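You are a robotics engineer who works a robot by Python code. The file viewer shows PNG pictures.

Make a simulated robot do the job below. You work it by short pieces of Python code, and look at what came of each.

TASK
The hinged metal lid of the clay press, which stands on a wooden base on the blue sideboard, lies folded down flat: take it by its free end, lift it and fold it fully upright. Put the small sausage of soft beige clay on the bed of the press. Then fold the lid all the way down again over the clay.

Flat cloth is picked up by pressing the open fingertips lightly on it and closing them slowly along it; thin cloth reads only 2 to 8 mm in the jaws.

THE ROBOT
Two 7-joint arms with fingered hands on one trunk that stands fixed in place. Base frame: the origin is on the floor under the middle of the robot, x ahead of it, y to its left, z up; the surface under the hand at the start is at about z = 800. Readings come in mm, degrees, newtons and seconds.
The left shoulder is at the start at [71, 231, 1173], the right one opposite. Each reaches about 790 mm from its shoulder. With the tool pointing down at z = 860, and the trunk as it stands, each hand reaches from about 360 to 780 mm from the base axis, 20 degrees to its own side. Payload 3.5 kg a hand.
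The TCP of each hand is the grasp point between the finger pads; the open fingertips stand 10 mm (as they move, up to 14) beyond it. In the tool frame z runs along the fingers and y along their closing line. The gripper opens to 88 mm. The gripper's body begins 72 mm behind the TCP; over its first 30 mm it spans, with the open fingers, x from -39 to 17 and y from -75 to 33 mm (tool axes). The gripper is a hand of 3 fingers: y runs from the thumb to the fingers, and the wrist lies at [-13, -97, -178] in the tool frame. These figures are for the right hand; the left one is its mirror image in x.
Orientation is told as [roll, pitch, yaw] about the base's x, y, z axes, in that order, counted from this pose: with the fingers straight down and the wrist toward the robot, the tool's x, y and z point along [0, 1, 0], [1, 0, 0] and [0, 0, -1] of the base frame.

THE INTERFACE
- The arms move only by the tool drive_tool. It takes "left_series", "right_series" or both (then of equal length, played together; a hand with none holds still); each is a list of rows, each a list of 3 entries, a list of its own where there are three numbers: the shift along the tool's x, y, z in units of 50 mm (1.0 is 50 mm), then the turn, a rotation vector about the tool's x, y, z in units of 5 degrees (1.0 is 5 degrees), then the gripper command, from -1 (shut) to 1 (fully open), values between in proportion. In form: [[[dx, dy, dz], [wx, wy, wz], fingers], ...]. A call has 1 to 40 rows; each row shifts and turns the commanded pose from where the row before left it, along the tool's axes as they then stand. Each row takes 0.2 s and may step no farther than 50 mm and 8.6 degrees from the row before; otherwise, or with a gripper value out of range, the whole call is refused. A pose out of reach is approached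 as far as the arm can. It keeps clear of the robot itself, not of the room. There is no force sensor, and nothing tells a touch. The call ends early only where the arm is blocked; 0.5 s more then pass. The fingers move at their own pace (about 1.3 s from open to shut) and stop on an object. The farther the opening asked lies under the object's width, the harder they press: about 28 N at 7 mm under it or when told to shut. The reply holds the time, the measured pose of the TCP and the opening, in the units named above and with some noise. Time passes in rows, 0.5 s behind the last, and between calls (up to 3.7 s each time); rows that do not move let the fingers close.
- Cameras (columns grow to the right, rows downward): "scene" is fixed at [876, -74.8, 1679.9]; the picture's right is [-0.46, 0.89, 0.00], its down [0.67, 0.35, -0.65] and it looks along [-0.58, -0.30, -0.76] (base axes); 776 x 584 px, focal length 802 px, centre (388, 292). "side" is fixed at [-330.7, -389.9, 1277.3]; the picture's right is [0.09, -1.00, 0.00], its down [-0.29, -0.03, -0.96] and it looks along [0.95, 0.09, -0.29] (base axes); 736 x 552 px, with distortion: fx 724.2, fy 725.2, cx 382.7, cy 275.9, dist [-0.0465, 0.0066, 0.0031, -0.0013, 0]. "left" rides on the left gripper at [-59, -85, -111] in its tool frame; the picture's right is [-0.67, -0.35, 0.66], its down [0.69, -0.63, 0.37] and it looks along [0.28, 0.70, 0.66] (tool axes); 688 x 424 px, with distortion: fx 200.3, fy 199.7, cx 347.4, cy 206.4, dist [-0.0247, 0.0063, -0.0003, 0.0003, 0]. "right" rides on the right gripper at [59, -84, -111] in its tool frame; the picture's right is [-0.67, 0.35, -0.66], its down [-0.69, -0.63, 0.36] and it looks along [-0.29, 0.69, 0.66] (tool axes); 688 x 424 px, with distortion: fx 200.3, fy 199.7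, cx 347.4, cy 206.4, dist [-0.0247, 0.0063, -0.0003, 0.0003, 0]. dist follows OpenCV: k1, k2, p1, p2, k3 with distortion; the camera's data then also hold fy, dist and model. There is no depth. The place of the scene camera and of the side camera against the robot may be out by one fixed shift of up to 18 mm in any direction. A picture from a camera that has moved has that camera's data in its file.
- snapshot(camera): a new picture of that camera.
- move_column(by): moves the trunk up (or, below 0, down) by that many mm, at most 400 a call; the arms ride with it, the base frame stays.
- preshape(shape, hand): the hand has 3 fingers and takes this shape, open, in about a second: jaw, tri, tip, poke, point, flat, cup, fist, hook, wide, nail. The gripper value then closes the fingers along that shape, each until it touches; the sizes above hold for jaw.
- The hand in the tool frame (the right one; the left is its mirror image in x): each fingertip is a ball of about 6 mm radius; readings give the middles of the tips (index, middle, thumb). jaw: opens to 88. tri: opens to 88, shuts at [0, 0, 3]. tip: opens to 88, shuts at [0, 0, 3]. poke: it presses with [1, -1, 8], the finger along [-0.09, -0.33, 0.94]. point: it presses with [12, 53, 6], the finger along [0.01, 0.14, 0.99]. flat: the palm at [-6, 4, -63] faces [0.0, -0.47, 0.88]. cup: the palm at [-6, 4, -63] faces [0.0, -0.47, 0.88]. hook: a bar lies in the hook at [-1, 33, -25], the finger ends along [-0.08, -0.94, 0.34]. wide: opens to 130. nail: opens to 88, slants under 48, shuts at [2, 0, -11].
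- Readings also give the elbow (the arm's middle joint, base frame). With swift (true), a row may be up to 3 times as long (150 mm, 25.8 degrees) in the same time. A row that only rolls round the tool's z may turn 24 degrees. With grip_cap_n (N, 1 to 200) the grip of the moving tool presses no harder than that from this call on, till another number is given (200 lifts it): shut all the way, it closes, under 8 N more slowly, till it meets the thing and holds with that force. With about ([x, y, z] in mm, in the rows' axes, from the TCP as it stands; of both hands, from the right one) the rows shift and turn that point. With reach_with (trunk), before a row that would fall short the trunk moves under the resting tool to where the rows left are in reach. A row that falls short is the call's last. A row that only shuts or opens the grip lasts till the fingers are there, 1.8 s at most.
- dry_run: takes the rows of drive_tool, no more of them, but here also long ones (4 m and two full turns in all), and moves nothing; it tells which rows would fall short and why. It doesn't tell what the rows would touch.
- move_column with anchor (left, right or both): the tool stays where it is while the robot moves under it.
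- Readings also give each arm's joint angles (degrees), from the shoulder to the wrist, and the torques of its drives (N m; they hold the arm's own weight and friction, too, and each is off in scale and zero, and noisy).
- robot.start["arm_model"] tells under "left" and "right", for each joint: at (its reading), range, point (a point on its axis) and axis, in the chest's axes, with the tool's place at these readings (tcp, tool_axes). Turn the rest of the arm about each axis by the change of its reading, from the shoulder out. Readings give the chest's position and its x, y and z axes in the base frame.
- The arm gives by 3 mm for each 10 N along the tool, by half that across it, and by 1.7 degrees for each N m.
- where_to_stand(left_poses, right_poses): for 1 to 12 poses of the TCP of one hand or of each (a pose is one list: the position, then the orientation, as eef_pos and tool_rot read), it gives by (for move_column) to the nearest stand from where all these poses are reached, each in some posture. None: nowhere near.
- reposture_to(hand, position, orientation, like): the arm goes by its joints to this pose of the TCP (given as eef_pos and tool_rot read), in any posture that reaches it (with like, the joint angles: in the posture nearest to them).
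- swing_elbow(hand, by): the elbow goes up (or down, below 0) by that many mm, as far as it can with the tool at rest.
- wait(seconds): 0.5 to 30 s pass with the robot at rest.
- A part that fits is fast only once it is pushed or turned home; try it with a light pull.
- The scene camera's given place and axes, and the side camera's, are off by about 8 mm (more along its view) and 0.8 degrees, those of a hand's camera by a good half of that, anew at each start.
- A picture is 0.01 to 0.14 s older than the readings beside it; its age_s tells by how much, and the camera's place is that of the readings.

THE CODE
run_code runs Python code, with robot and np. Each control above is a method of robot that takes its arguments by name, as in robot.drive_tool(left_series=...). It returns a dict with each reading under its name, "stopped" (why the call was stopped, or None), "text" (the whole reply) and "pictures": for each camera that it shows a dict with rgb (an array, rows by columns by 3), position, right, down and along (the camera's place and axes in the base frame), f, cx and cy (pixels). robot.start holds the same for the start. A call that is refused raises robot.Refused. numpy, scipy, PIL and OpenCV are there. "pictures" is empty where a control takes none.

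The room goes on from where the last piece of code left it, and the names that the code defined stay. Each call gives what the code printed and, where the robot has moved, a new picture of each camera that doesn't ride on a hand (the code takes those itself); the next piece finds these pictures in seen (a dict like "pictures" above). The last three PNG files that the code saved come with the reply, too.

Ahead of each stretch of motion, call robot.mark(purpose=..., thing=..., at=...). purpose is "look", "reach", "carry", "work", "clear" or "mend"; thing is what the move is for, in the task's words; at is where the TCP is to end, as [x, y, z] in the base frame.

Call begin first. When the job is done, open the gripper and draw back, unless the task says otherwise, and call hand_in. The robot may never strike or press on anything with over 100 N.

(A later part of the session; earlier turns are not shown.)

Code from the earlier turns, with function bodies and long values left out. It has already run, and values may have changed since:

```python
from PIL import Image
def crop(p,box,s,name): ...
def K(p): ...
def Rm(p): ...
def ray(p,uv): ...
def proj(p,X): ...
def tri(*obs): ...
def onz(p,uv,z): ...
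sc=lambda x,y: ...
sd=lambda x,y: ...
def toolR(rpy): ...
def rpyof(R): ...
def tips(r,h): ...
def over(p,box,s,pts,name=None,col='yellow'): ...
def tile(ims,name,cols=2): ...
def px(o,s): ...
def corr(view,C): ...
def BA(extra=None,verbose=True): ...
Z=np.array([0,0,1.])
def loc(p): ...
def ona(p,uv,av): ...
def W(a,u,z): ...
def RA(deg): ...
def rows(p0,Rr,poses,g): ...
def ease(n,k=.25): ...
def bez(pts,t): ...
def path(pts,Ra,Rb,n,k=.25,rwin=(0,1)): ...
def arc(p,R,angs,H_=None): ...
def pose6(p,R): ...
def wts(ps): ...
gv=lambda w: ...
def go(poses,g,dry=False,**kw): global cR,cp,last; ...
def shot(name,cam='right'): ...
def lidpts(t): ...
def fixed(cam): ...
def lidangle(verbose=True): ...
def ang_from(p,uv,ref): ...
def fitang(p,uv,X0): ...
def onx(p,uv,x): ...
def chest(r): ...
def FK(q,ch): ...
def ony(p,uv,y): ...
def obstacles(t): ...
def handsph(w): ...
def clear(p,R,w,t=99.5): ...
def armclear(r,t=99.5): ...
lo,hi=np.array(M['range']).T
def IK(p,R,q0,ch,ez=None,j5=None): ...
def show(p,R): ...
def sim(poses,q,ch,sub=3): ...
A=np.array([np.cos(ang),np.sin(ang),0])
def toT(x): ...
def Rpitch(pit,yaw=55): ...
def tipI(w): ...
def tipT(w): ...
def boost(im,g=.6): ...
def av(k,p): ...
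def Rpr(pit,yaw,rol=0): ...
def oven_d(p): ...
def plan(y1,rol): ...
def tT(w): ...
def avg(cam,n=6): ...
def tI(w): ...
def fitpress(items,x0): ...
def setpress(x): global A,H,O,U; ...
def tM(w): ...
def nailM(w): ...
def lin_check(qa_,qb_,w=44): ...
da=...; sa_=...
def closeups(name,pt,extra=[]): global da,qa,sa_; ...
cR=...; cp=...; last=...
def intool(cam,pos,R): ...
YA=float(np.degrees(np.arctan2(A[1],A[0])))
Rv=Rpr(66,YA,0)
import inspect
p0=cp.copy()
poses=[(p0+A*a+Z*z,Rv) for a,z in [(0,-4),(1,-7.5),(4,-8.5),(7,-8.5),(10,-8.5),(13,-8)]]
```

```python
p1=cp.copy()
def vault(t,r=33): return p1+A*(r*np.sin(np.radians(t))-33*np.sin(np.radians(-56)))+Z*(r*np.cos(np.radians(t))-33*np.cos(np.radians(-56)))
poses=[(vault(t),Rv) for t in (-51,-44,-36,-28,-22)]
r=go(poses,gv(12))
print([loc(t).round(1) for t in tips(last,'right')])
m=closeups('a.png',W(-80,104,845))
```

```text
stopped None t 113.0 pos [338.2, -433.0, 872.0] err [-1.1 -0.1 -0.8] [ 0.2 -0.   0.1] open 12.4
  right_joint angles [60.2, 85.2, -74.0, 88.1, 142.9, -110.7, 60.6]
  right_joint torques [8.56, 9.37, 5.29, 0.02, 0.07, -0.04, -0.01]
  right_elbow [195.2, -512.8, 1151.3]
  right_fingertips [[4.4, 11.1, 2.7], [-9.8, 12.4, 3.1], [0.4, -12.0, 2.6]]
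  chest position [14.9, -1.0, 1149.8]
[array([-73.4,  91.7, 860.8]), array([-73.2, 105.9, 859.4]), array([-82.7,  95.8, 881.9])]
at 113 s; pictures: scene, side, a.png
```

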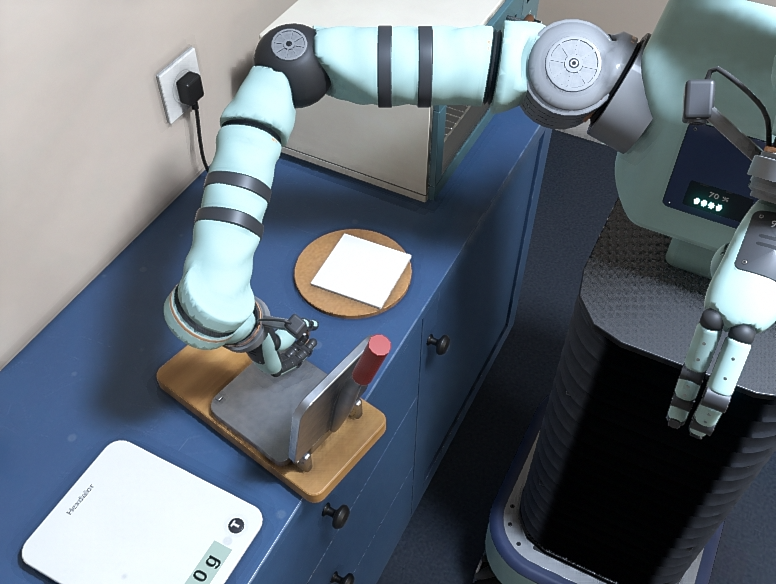

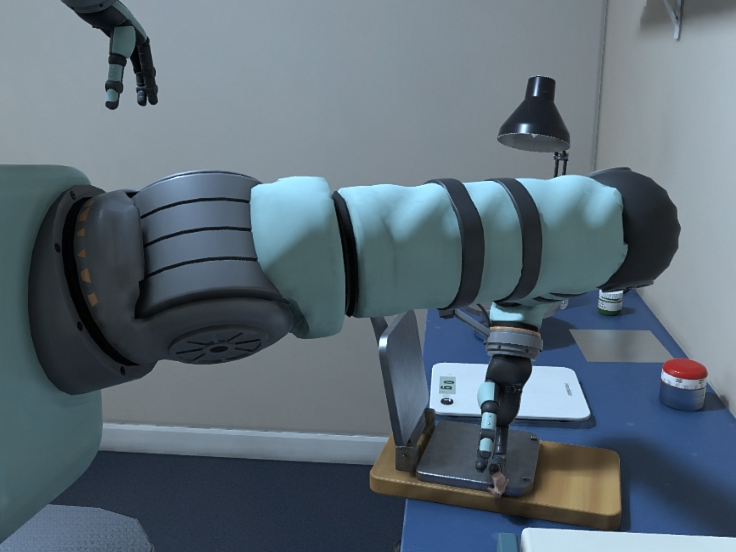

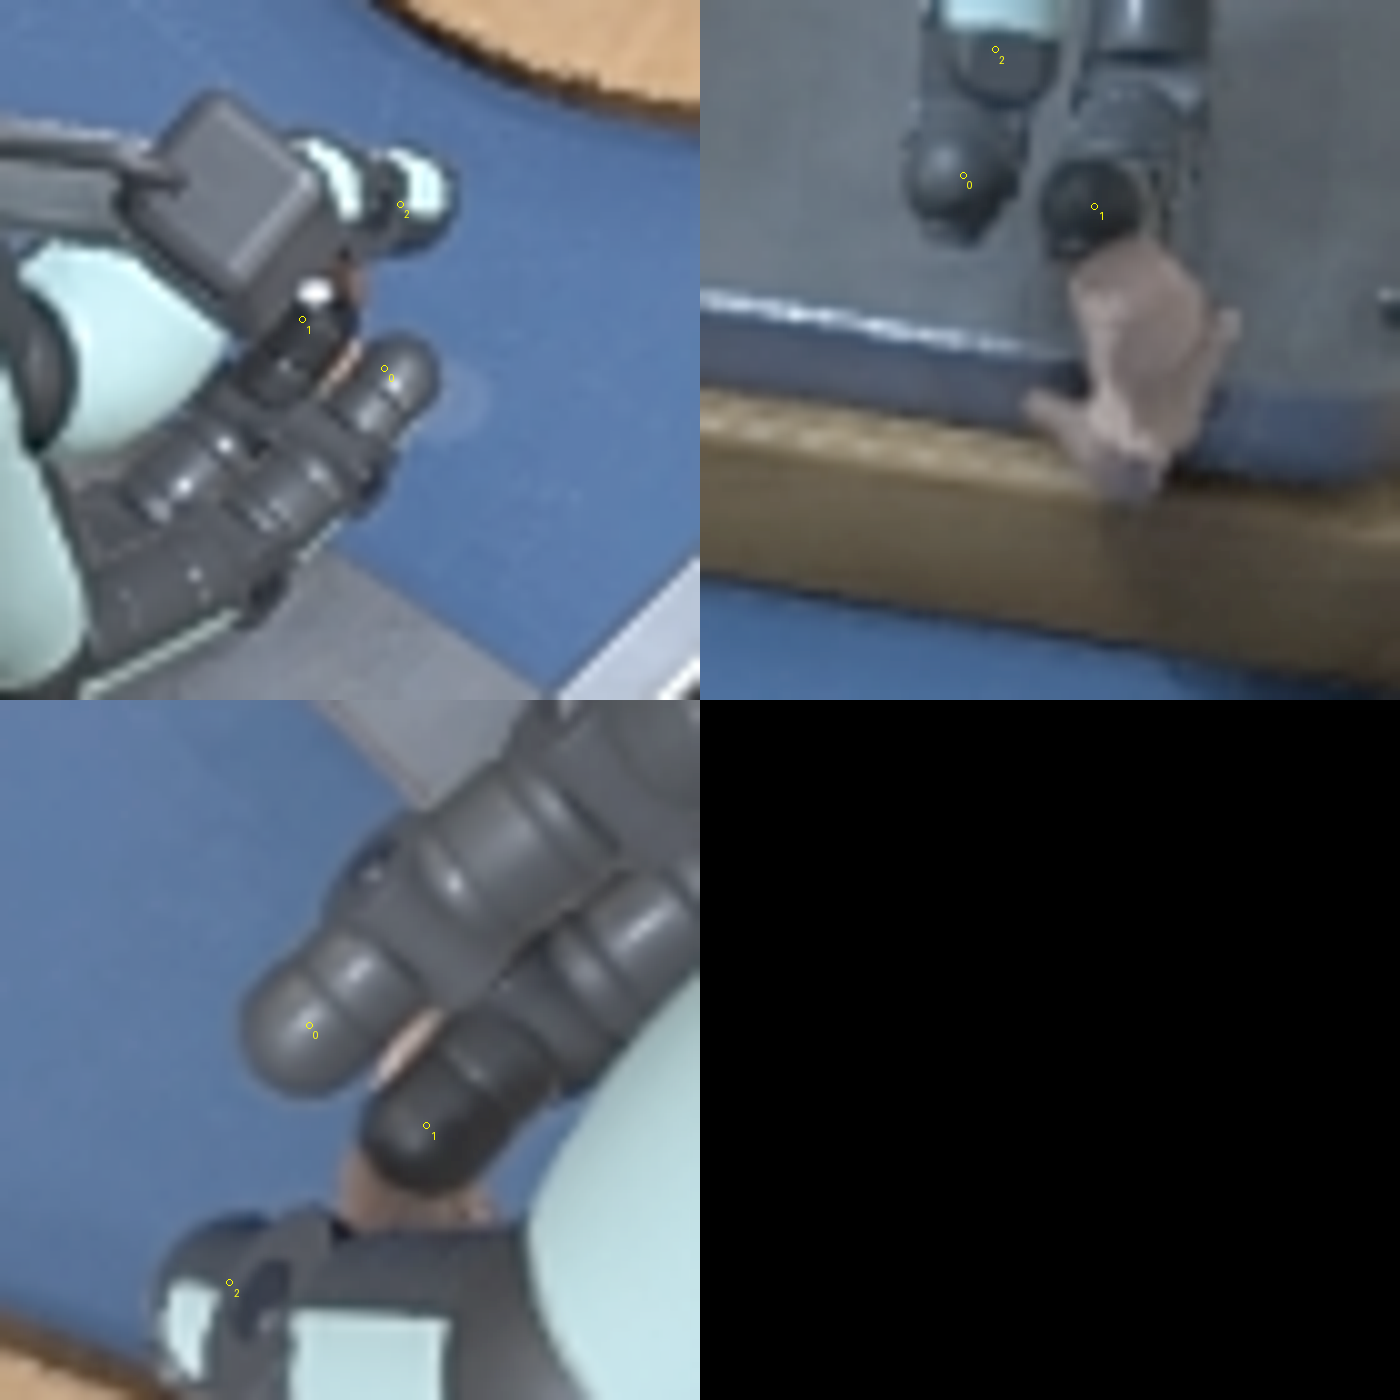

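```python
da=avg('side',8);qa=avg('right',6);sa_=avg('scene',4)
uv=proj(da,W(-78,108,840))[0].astype(int);bx=(int(uv[0]-24),int(uv[1]-26),int(uv[0]+24),int(uv[1]+22))
ref=[W(-65,u,832) for u in (90,100,110,120)]+[W(-65,u,820) for u in (90,120)]+list(tips(last,'right'))
im=boost(over(da,bx,20,ref),.6);im.save('a.png');print(bx)
uv=proj(qa,W(-78,108,845))[0].astype(int);bq=(int(uv[0]-24),int(uv[1]-24),int(uv[0]+24),int(uv[1]+24))
boost(over(qa,bq,20,ref),.7).save('b.png');print(bq)
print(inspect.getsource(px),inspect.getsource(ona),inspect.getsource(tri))
```

```text
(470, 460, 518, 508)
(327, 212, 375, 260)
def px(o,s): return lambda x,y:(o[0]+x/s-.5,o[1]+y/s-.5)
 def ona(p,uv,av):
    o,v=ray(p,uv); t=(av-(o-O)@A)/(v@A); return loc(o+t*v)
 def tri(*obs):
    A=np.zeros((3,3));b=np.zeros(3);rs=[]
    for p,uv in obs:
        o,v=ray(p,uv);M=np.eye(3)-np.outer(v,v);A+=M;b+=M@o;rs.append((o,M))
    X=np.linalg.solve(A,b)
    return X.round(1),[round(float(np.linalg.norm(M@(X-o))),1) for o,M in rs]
at 113 s; pictures: a.png, b.png
```

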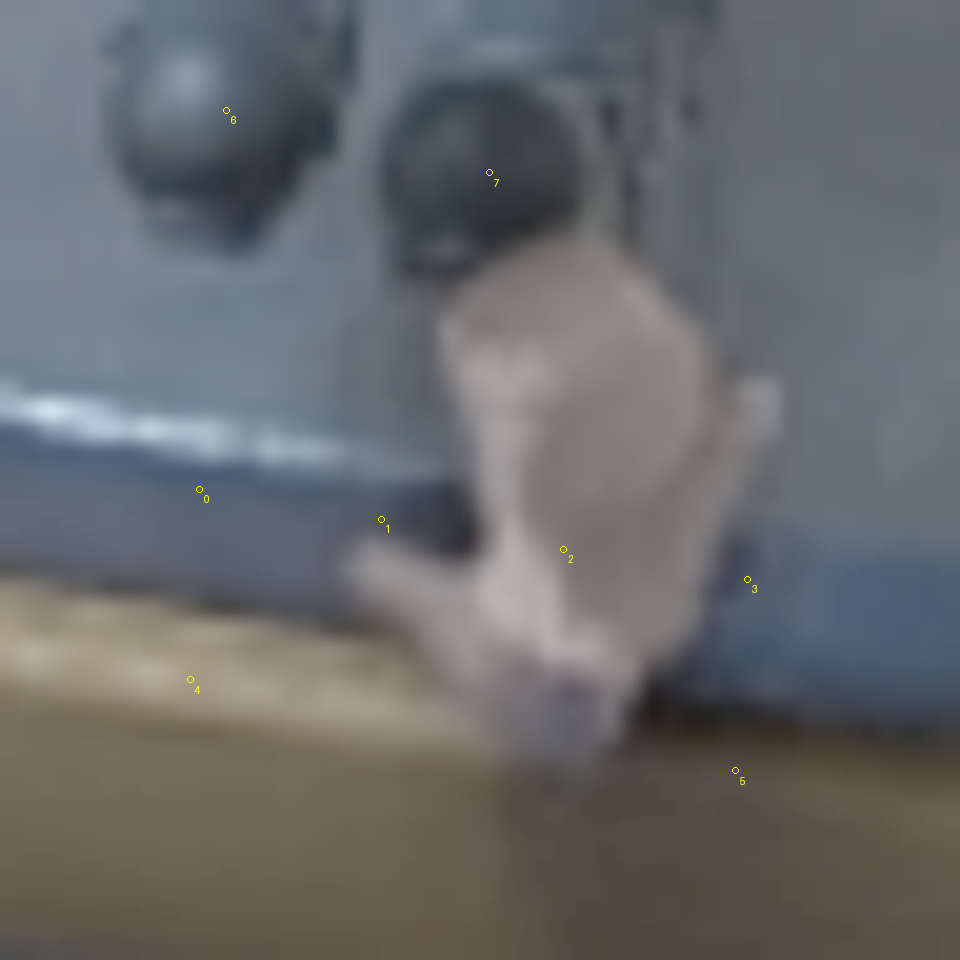

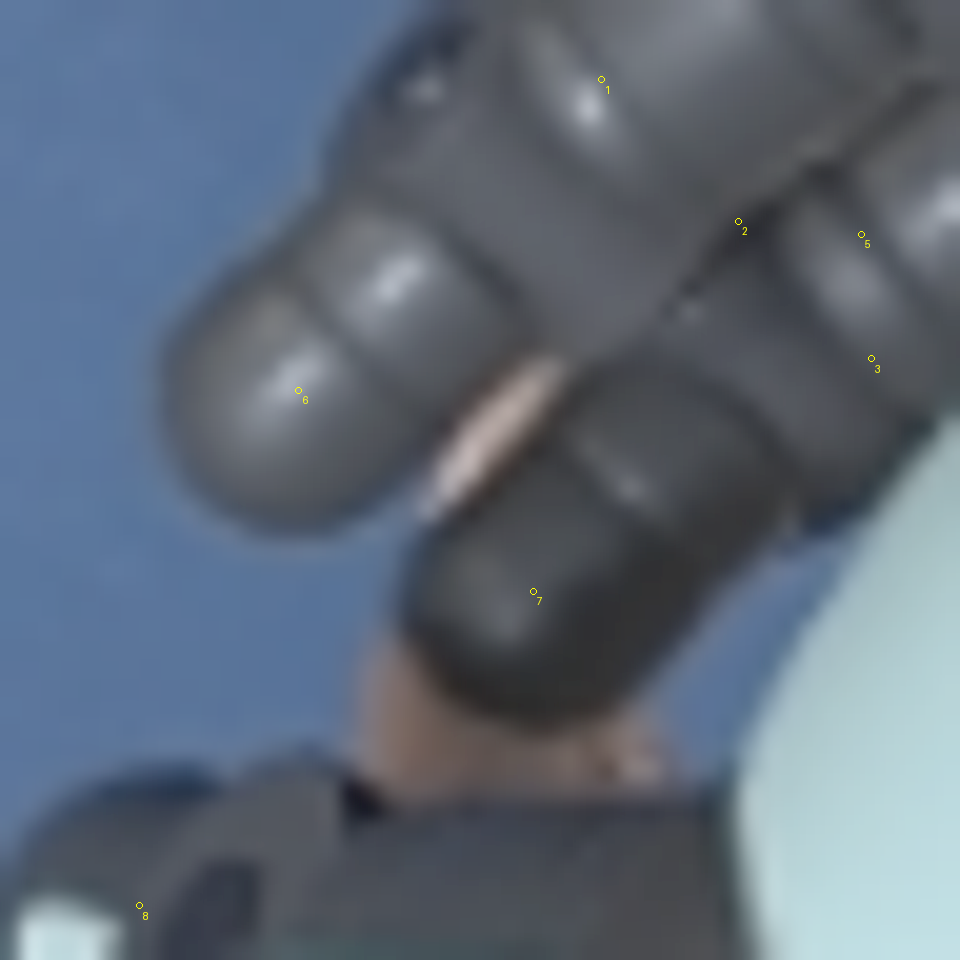

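```python
p2=cp.copy()
poses=[(p2+A*a+Z*z,Rv) for a,z in [(-1,3),(-1.5,8),(-1,14),(2,18)]]
r=go(poses,gv(12))
print([loc(t).round(1) for t in tips(last,'right')])
m=closeups('a.png',W(-75,106,858))
```

```text
stopped None t 114.3 pos [340.1, -432.6, 890.9] err [-1.1  0.7  0.1] [ 0.1 -0.1  0.1] open 12.3
  right_joint angles [62.3, 86.7, -74.1, 89.0, 145.4, -113.6, 62.4]
  right_joint torques [9.05, 8.97, 5.4, -0.33, 0.21, -0.11, -0.02]
  right_elbow [193.1, -512.7, 1163.5]
  right_fingertips [[4.4, 11.1, 2.7], [-9.9, 11.5, 3.7], [0.4, -12.0, 2.6]]
  chest position [14.8, -1.0, 1149.8]
[array([-71.6,  90.9, 879.7]), array([-72.3, 105.2, 878.9]), array([-80.9,  95. , 900.8])]
at 114 s; pictures: scene, side, a.png
```

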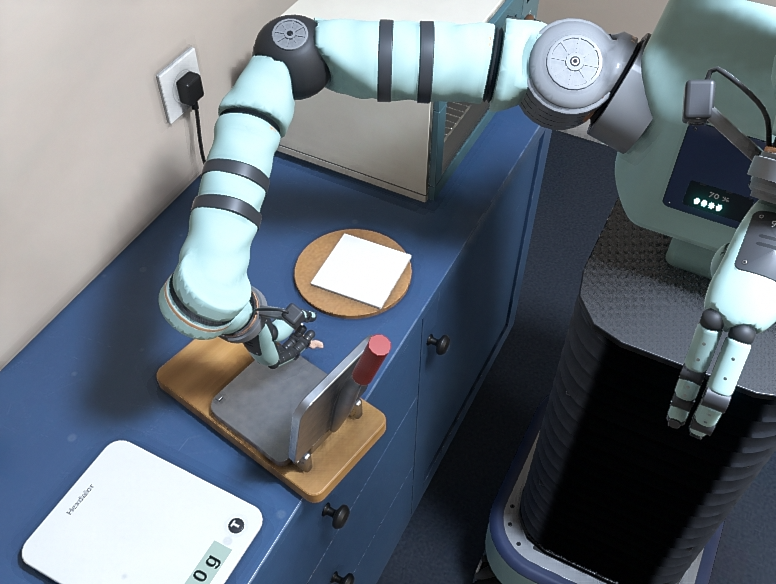

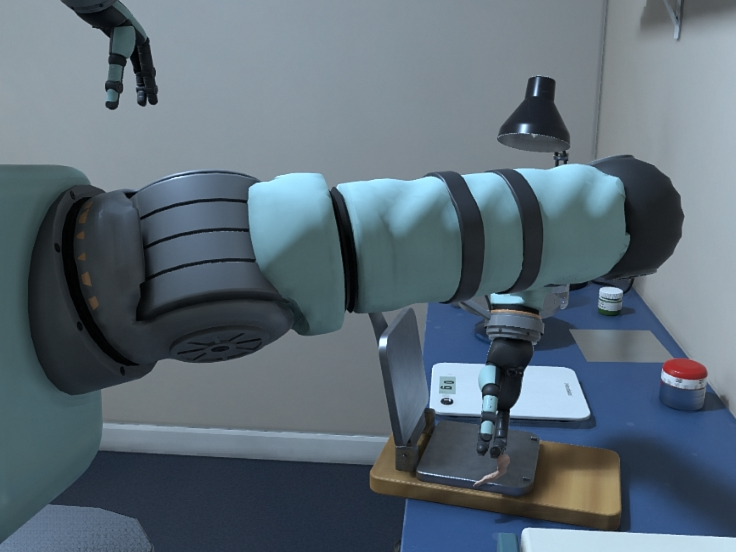

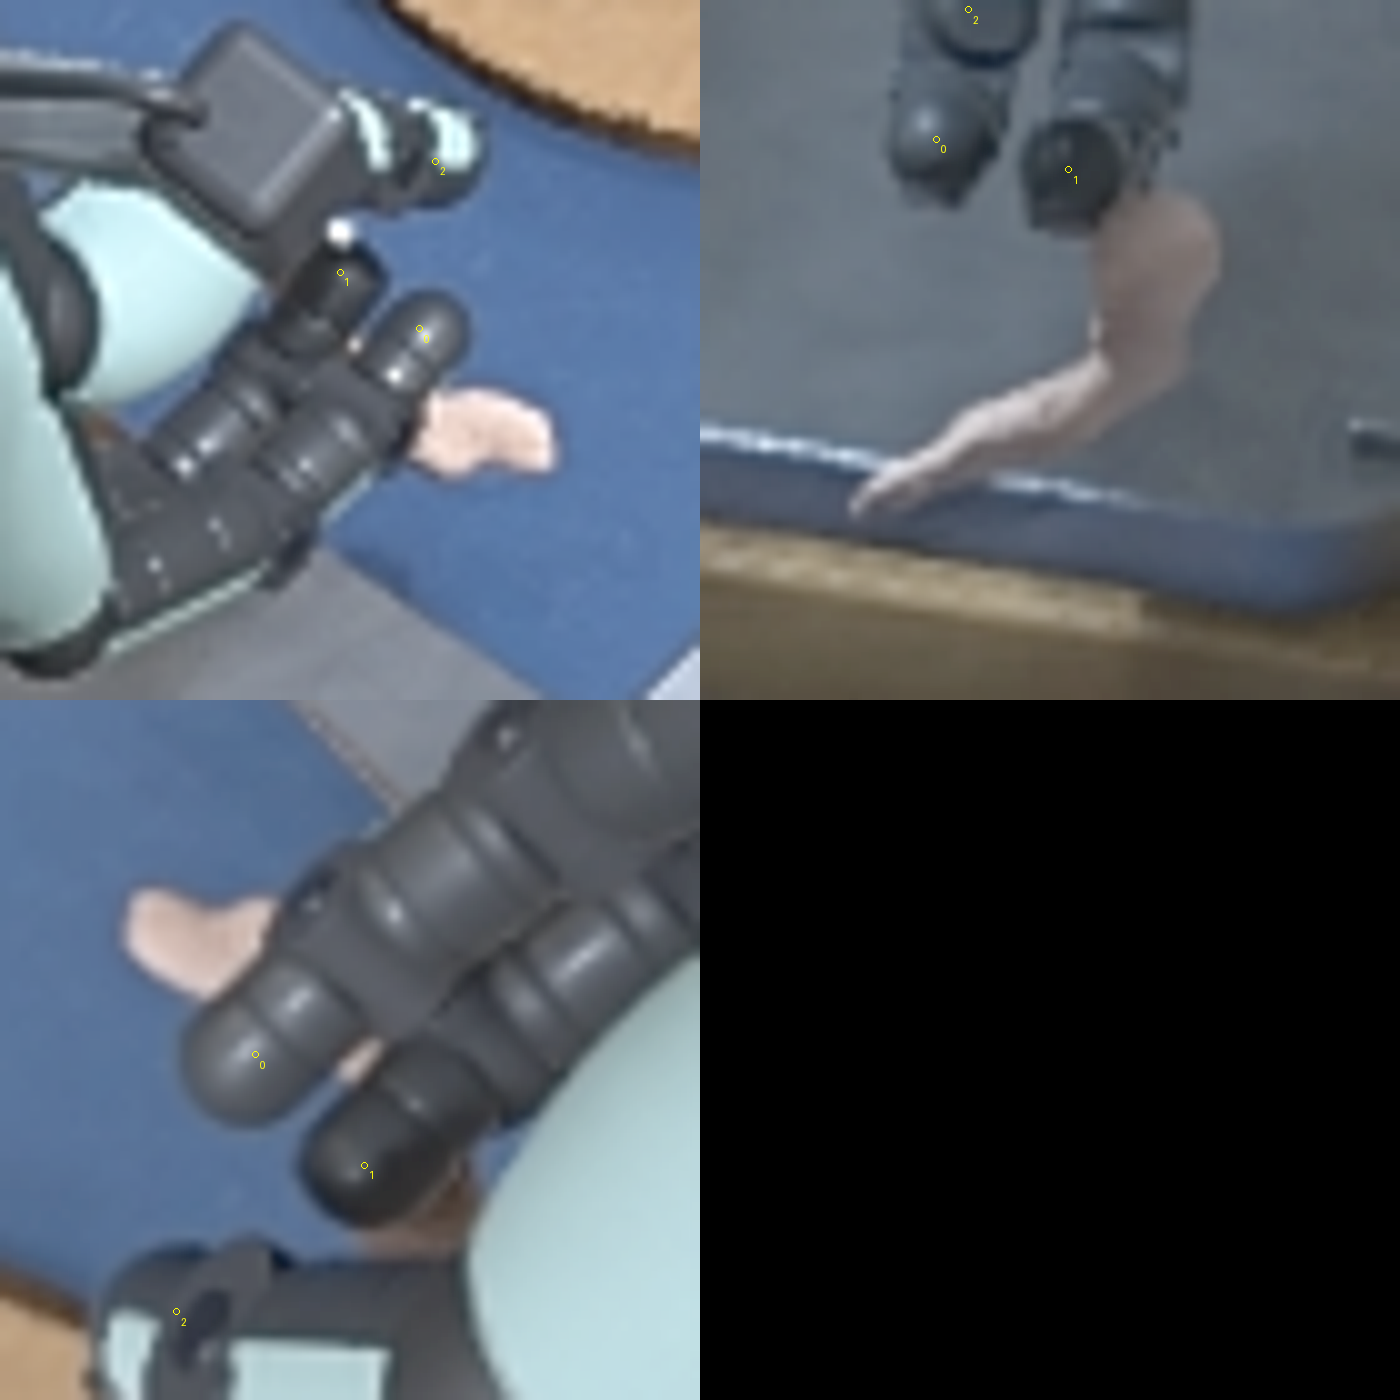

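```python
def T3(s=None,d=None,q=None):
    o=[]
    if s:o.append((sa_,m['scene'](*s)))
    if d:o.append((da,m['side'](d[0]-700,d[1])))
    if q:o.append((qa,m['right'](q[0],q[1]-700)))
    X,e=tri(*o);return X,loc(X),toT(X) if False else (toolR(last['right_tool_rot']).T@(X-np.array(last['right_eef_pos']))).round(1),e
print('end',T3((548,450),(862,505),(135,915)))
print('mid',T3((440,430),(1000,420),(250,945)))
print('thick',T3(None,(1160,250),(450,1230)))
da2=avg('side',8)
uv=proj(da2,W(-75,100,858))[0].astype(int);bx=(int(uv[0]-26),int(uv[1]-24),int(uv[0]+26),int(uv[1]+24))
boost(over(da2,bx,20,[]),.6).save('a.png');print(bx)
```

```text
end (array([ 328.8, -421.1,  843.4]), array([-87. ,  86.4, 843.4]), array([ 8.9, 37.9, 31.6]), [0.7, 0.7, 0.5])
mid (array([ 336. , -433. ,  849.2]), array([-77.6,  96.6, 849.2]), array([-1.3, 36.5, 20.6]), [1.1, 3.5, 2.6])
thick (array([ 335.2, -453.5,  872.9]), array([-74.2, 116.8, 872.9]), array([-21.5,  16.1,   7.9]), [1.5, 1.5])
(462, 445, 514, 493)
at 114 s; pictures: a.png
```

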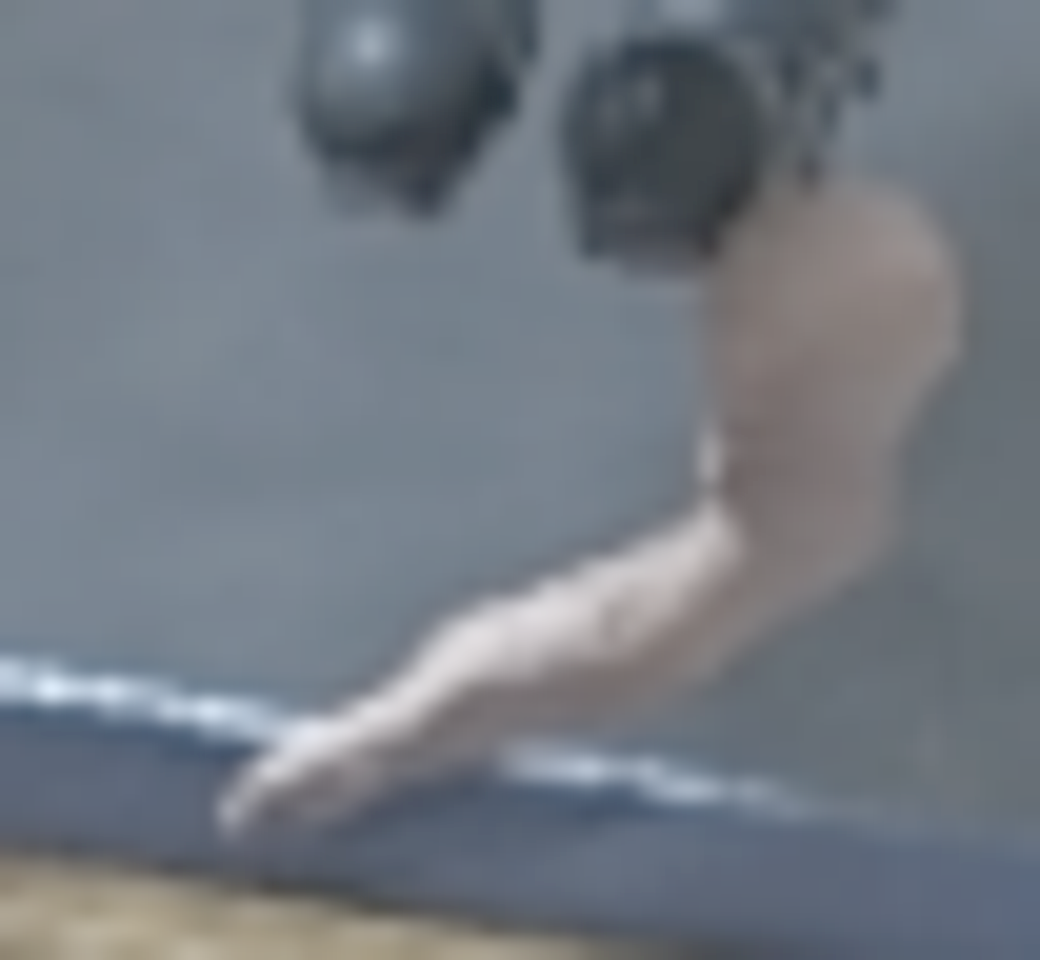

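```python
Jt=np.array([-15,15,10.])
print(loc(cp+cR@Jt))
def poseJ(a,u,z,pit,yaw=None,rol=0):
    R=Rpr(pit,YA if yaw is None else yaw,rol);return (W(a,u,z)-R@Jt,R)
seq=[(-74,111,877,66),(-62,109,878,65),(-46,106,877,62),(-32,103,875,57),(-22,100,873,51),(-15,98,872,44),(-11,97,871,36),(-9,96,871,28),(-8,96,871,20),(-8,96,871,12),(-8,96,871,4),(-8,96,871,-4),(-8,96,871,-12),(-8,96,871,-18),(-8,96,871,-22)]
poses=[poseJ(*s) for s in seq]
print([clear(p,R,12) for p,R in poses])
go(poses,gv(12),dry=True)
try:
    print(sim(poses,np.array(last['right_joint angles']),chest(last)))
except Exception as e: print(e)
```

```text
[-75.4 110.8 873. ]
[(40, 10), (40, 10), (38, 10), (37, 10), (36, 10), (36, 10), (35, 10), (32, 10), (29, 10), (26, 10), (29, 10), (39, 10), (49, 10), (56, 10), (60, 10)]
every row is in reach
right fingertips at the last pose, as now bent (base frame): [[402.0, -425.0, 876.0], [400.0, -440.0, 876.0], [380.0, -426.0, 867.0]]
[(array([  62.80862005,   85.91245799,  -74.26488187,   87.21694043,
        146.05466978, -114.68463513,   62.31474919]), array([ 197.25637997, -511.34211056, 1163.23791827]), np.float64(0.0016141242880993564)), (array([  63.71012623,   84.54977981,  -73.9962611 ,   85.0276657 ,
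        145.78894207, -115.234074  ,   62.16891257]), array([ 203.74627932, -508.34939094, 1160.90202   ]), np.float64(0.0010397671109667636)), (array([  64.05232789,   83.60575212,  -72.8216947 ,   83.73680841,
        143.33030277, -113.42733396,   61.2281863 ]), array([ 207.98350277, -506.28552644, 1159.18458411]), np.float64(0.0019846043736506678)), (array([  63.31353045,   84.2756274 ,  -70.78205719,   85.27141289,
        138.56666872, -108.49077204,   59.80363385]), array([ 204.69753975, -507.88628428, 1160.60636985]), np.float64(0.0011056337993018543)), (array([  61.7549091 ,   86.2856589 ,  -68.56242711,   89.15867673,
        132.6539443 , -101.56857492,   58.60260861]), array([ 195.24758414, -512.1801019 , 1164.88656183]), np.float64(0.0005307057495943083)), (array([ 59.46830086,  89.53644918, -66.38029939,  94.81996203,
       125.68345577, -92.87781803,  57.74018307]), array([ 180.25207446, -518.02898373, 1172.51980651]), np.float64(0.0009470207286516736)), (array([ 56.36111412,  93.86049525, -64.56023872, 101.86807161,
       117.15682862, -82.1434492 ,  57.5479753 ]), array([ 160.56257525, -523.93581076, 1183.60399683]), np.float64(1.2676462358340713e-05)), (array([ 53.17649267,  98.34119939, -63.55199861, 108.9067846 ,
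       107.53141944, -71.10451881,  58.90463179]), array([ 140.95951197, -527.69215505, 1196.51341167]), np.float64(1.763373468614948e-05)), (array([ 49.8696967 , 102.66054565, -63.40223645, 115.4277525 ,
        95.77045929, -60.05503291,  62.49577406]), array([ 122.87851319, -529.15850747, 1209.91473138]), np.float64(2.721464795248962e-05)), (array([ 46.36882504, 106.46077883, -63.94158782, 121.38697151,
        80.28856652, -50.03482773,  70.28139655]), array([ 107.72865713, -528.77960707, 1222.24303375]), np.float64(4.2679376668769555e-05)), (array([ 42.57272986, 109.26752087, -64.91884576, 126.41519506,
        59.77166066, -42.89199171,  84.17695527]), array([  96.94636972, -527.61457227, 1231.33052564]), np.float64(5.269564652750616e-05)), (array([ 38.80798478, 110.7802924 , -66.55953267, 130.35777713,
        35.50132515, -40.89001374, 103.77827163]), array([  90.86419674, -526.92319363, 1235.52425461]), np.float64(4.730281741734093e-05)), (array([ 35.31679226, 110.77459733, -68.88157848, 133.03923795,
        13.20486429, -44.97564392, 123.70068048]), array([  89.00760799, -527.7101652 , 1233.30557857]), np.float64(3.169551982447659e-05)), (array([ 32.62818471, 109.74194552, -70.61154137, 134.1182398 ,
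         0.41846473, -51.08055438, 135.82589877]), array([  89.72460249, -529.43348053, 1226.959719  ]), np.float64(8.853202897842209e-05)), (array([ 30.78598666, 108.59076867, -71.64569618, 134.36762348,
        -6.24700612, -56.00604098, 142.3564432 ]), array([  90.8424865 , -531.01672178, 1220.49147919]), np.float64(0.0008466894313011437))]
at 114 s; pictures: scene, side
```

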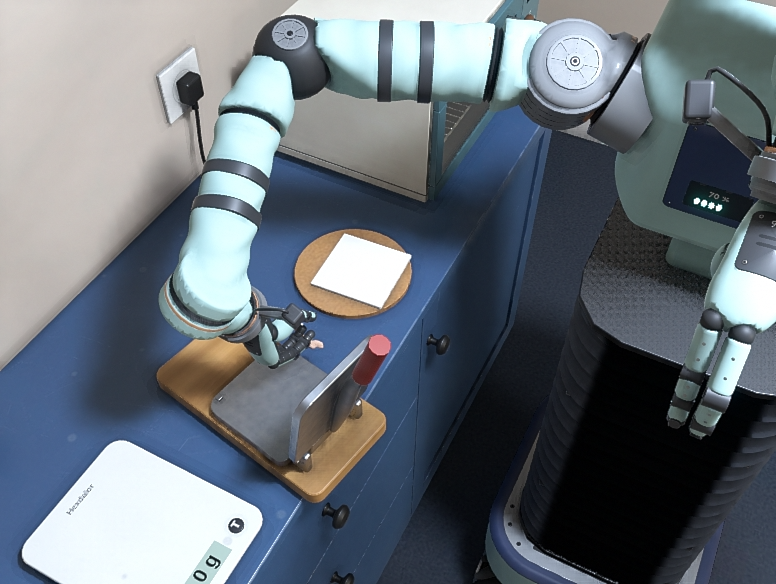

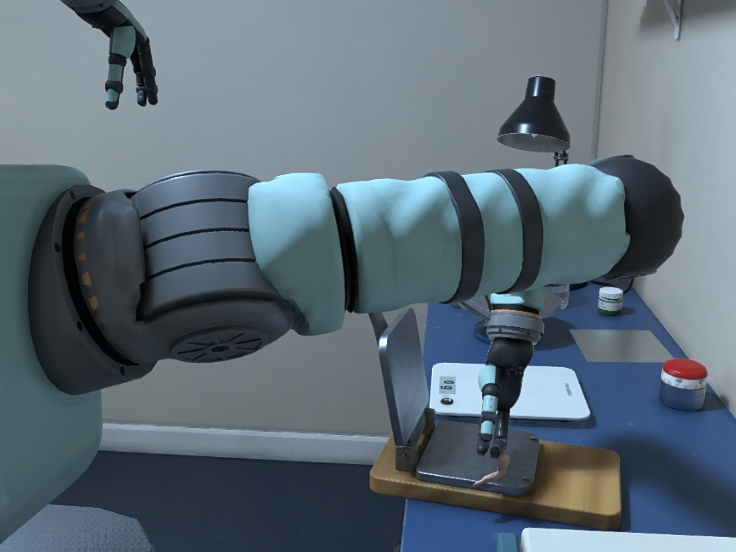

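```python
seq=[(-72,111,874,66),(-62,109,874,66),(-47,106,873,64),(-33,103,872,61),(-22,100,871,57),(-15,98,870,52),(-11,97,869,46),(-9,96,869,40),(-8,96,869,33),(-8,96,869,26),(-8,96,869,20),(-8,96,869,16)]
poses=[poseJ(*s) for s in seq]
robot.mark(purpose='carry',thing='sausage of clay to the bed of the press',at=[float(x) for x in poses[-1][0].round(1)])
r=go(poses,gv(12))
print([loc(t).round(1) for t in tips(last,'right')])
m=closeups('a.png',W(-8,92,852))
```

```text
stopped None t 117.1 pos [394.7, -429.4, 882.6] err [-1.1 -0.1 -0.1] [0.2 0.1 0.1] open 12.3
  right_joint angles [47.1, 105.2, -62.6, 119.3, 88.3, -54.5, 66.1]
  right_joint torques [5.02, 9.57, 4.98, -0.36, -0.02, 0.13, -0.07]
  right_elbow [112.9, -529.3, 1217.3]
  right_fingertips [[4.4, 11.1, 2.7], [-9.9, 11.5, 3.7], [0.4, -12.0, 2.6]]
  chest position [14.2, -2.5, 1149.5]
[array([-10.9,  76.9, 876.9]), array([-10.7,  91.2, 875.8]), array([-33. ,  80.9, 883.4])]
at 121 s; pictures: scene, side, a.png
```

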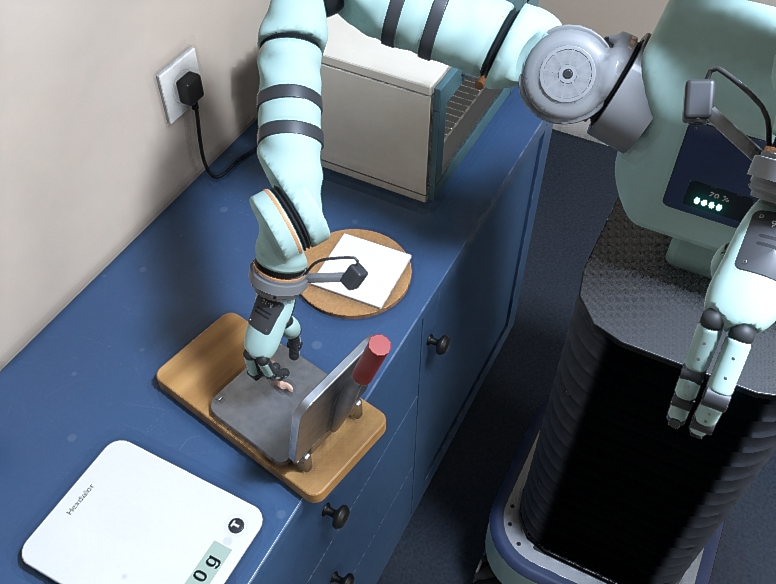

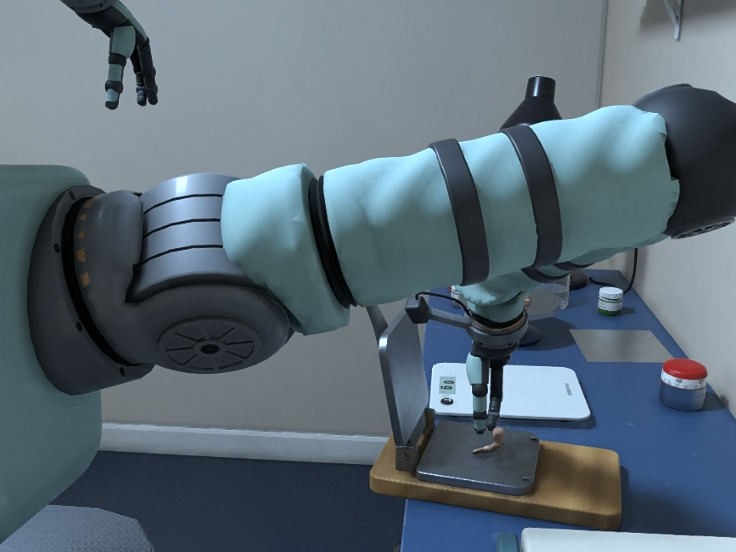

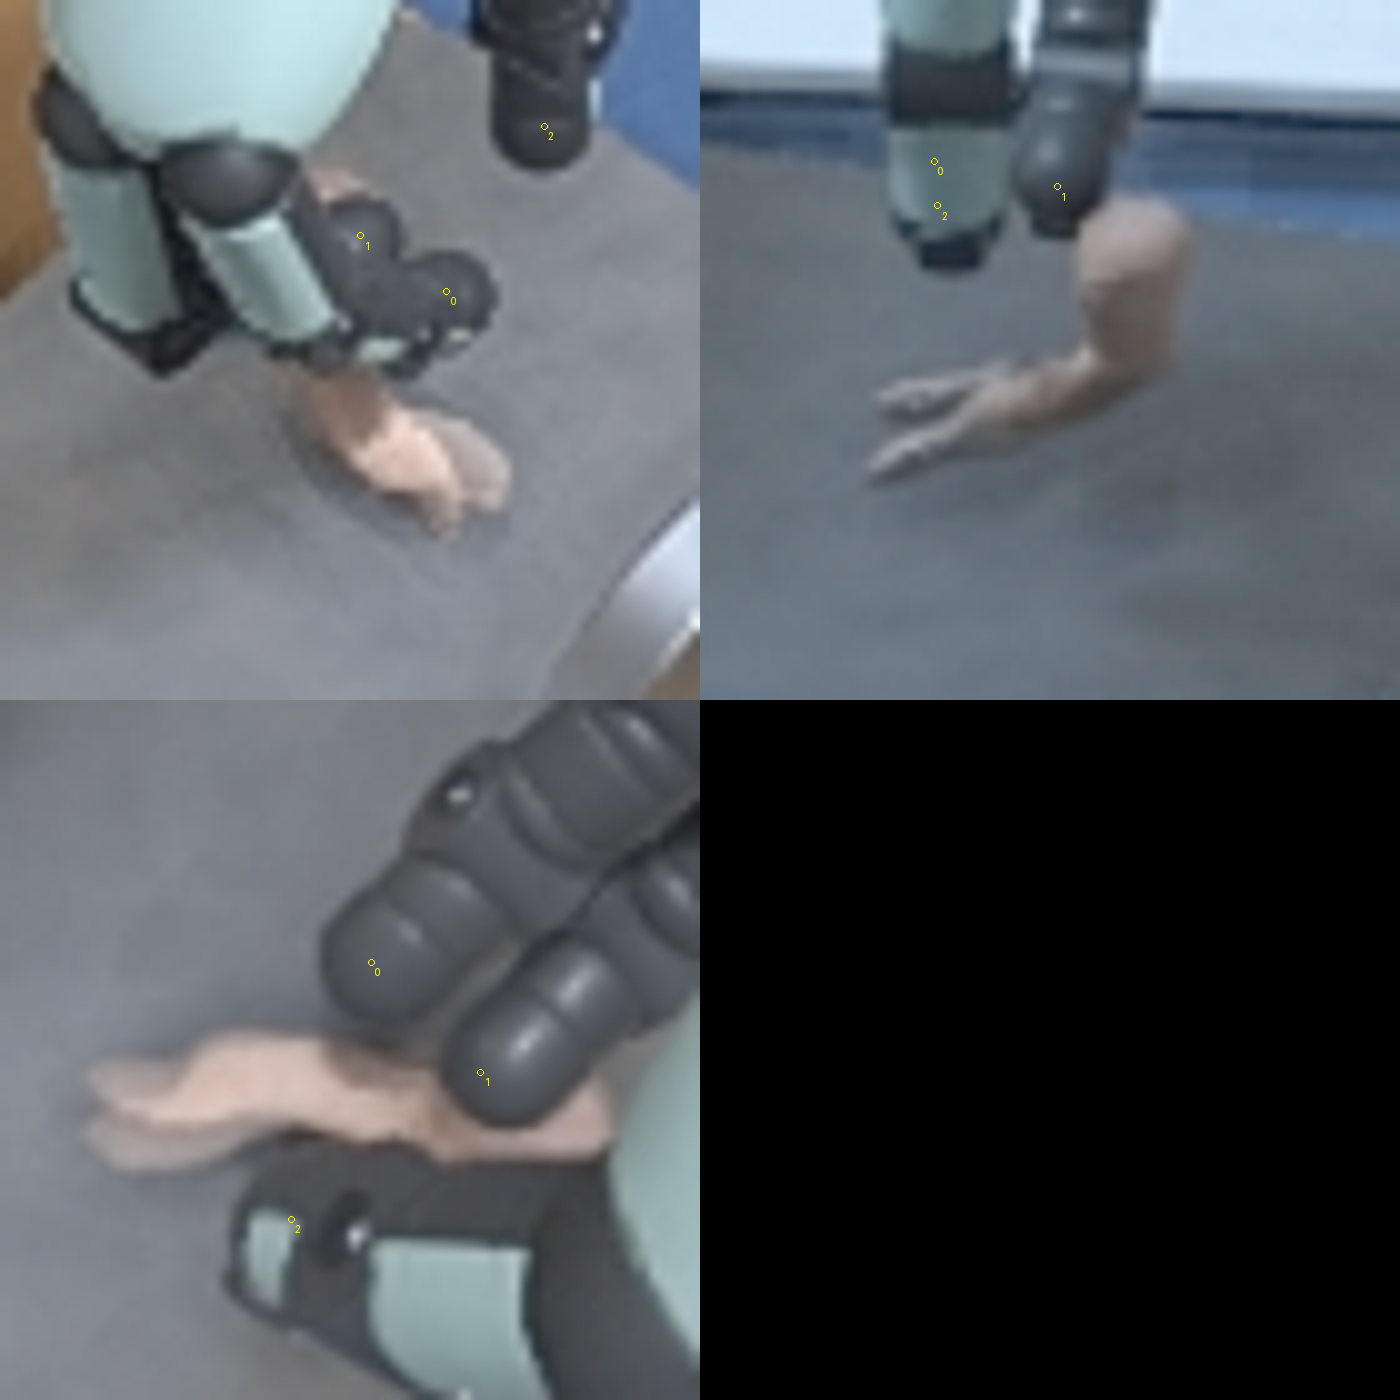

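```python
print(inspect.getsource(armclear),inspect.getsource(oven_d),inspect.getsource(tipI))
def Jw(w): return np.array([-15,w/2+9,10.])
def poseJ(a,u,z,pit,w=12,yaw=None,rol=0):
    R=Rpr(pit,YA if yaw is None else yaw,rol);return (W(a,u,z)-R@Jw(w),R)
pits=np.r_[14,np.arange(10,-46,-4),-45]
n=len(pits)
seq=[(-8+26*(i/(n-1))**1.3,96,np.interp(i,[0,2,n-1],[867,864,861]),p,np.interp(i,[0,n-1],[12,4])) for i,p in enumerate(pits)]
poses=[poseJ(*s) for s in seq]
print([clear(p,R,12) for p,R in poses])
go(poses,gv(4),dry=True)
out=sim(poses,np.array(last['right_joint angles']),chest(last))
for (q,e,n_),s in zip(out,seq): print(s[3],q.round(0),e.round(0),round(n_,4))
print(lo,hi)
p,R=poses[-1];print('wrist',p+R@[-13,-97,-178],'thumb',loc(p+R@tT(4)))
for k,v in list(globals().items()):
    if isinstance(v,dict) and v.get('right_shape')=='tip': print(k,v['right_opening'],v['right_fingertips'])
```

```text
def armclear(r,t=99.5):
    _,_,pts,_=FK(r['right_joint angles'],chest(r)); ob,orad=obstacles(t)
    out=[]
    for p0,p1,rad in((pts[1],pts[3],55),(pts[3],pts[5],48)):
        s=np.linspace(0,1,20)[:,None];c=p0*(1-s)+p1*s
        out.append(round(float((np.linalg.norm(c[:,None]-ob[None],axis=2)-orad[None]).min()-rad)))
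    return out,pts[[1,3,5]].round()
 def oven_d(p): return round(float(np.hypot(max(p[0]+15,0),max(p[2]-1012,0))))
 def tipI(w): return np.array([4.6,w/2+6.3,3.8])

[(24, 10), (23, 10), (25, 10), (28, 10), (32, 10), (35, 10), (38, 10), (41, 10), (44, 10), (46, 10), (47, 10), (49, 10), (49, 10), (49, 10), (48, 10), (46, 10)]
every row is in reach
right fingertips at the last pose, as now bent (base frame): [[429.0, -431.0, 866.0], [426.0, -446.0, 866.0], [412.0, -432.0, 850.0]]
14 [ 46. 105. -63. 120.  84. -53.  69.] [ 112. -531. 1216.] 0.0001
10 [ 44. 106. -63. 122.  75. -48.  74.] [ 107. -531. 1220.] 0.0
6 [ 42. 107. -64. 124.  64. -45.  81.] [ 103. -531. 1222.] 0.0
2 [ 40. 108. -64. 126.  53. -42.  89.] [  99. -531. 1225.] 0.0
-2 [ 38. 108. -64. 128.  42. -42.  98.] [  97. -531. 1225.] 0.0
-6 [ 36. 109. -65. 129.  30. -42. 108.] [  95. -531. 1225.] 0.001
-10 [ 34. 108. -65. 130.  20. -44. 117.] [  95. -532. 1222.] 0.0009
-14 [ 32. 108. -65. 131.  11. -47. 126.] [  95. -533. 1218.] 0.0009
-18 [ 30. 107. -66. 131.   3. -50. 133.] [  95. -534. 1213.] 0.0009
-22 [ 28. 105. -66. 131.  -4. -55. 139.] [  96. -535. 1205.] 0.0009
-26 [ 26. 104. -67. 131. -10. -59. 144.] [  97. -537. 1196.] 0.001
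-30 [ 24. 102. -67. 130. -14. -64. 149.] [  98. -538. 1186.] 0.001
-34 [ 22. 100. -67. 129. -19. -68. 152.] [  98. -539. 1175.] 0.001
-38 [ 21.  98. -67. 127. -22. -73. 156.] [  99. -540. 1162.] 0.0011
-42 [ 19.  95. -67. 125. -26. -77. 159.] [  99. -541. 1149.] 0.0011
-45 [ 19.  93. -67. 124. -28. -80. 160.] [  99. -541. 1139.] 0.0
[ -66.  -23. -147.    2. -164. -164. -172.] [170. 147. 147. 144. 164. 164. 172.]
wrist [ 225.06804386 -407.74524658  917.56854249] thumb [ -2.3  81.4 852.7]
at 123 s; pictures: scene, side
```

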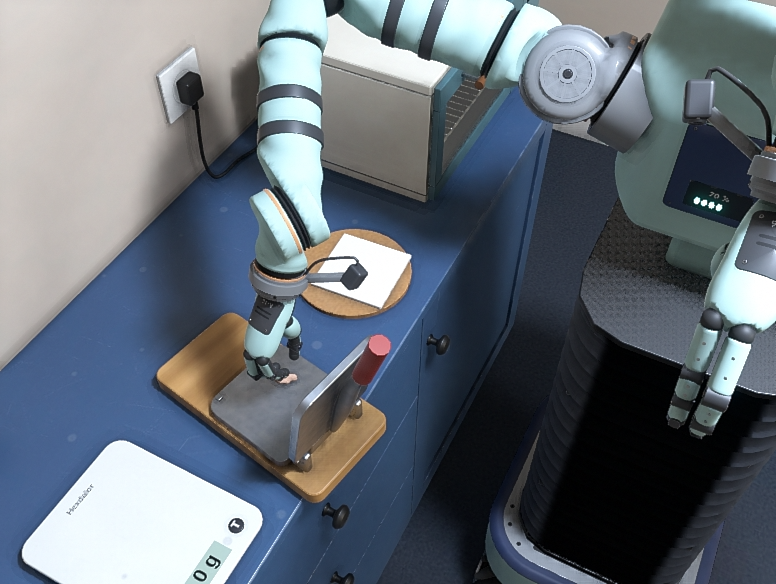

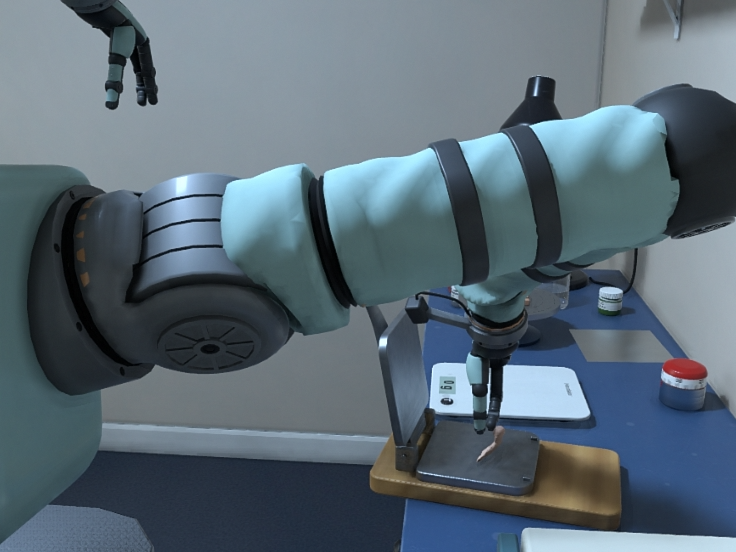

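```python
pits=[14,10,6,2,-2,-6,-10,-14,-18,-22,-26,-29,-31]
n=len(pits)
seq=[(-8+20*(i/(n-1))**1.2,96,np.interp(i,[0,2,n-1],[867,864,861]),p,12) for i,p in enumerate(pits)]
poses=[poseJ(*s) for s in seq]
robot.mark(purpose='carry',thing='sausage of clay onto the bed of the press',at=[float(x) for x in poses[-1][0].round(1)])
r=go(poses,gv(12))
print([loc(t).round(1) for t in tips(last,'right')])
m=closeups('a.png',W(0,86,846))
```

```text
stopped None t 126.6 pos [408.6, -431.1, 860.0] err [-0.6  0.9 -1.8] [-0.1  0.  -0. ] open 12.3
  right_joint angles [22.7, 101.3, -66.5, 129.9, -15.6, -65.6, 149.7]
  right_joint torques [4.25, 9.8, 3.9, 0.8, -0.23, -0.24, -0.02]
  right_elbow [93.2, -535.4, 1183.3]
  right_fingertips [[4.4, 11.1, 2.7], [-9.9, 11.5, 3.7], [0.4, -12.0, 2.6]]
  chest position [13.9, -2.5, 1149.5]
[array([  4.1,  75.8, 863.4]), array([  5. ,  90.1, 862.8]), array([-15.8,  79.8, 851.6])]
at 127 s; pictures: scene, side, a.png
```

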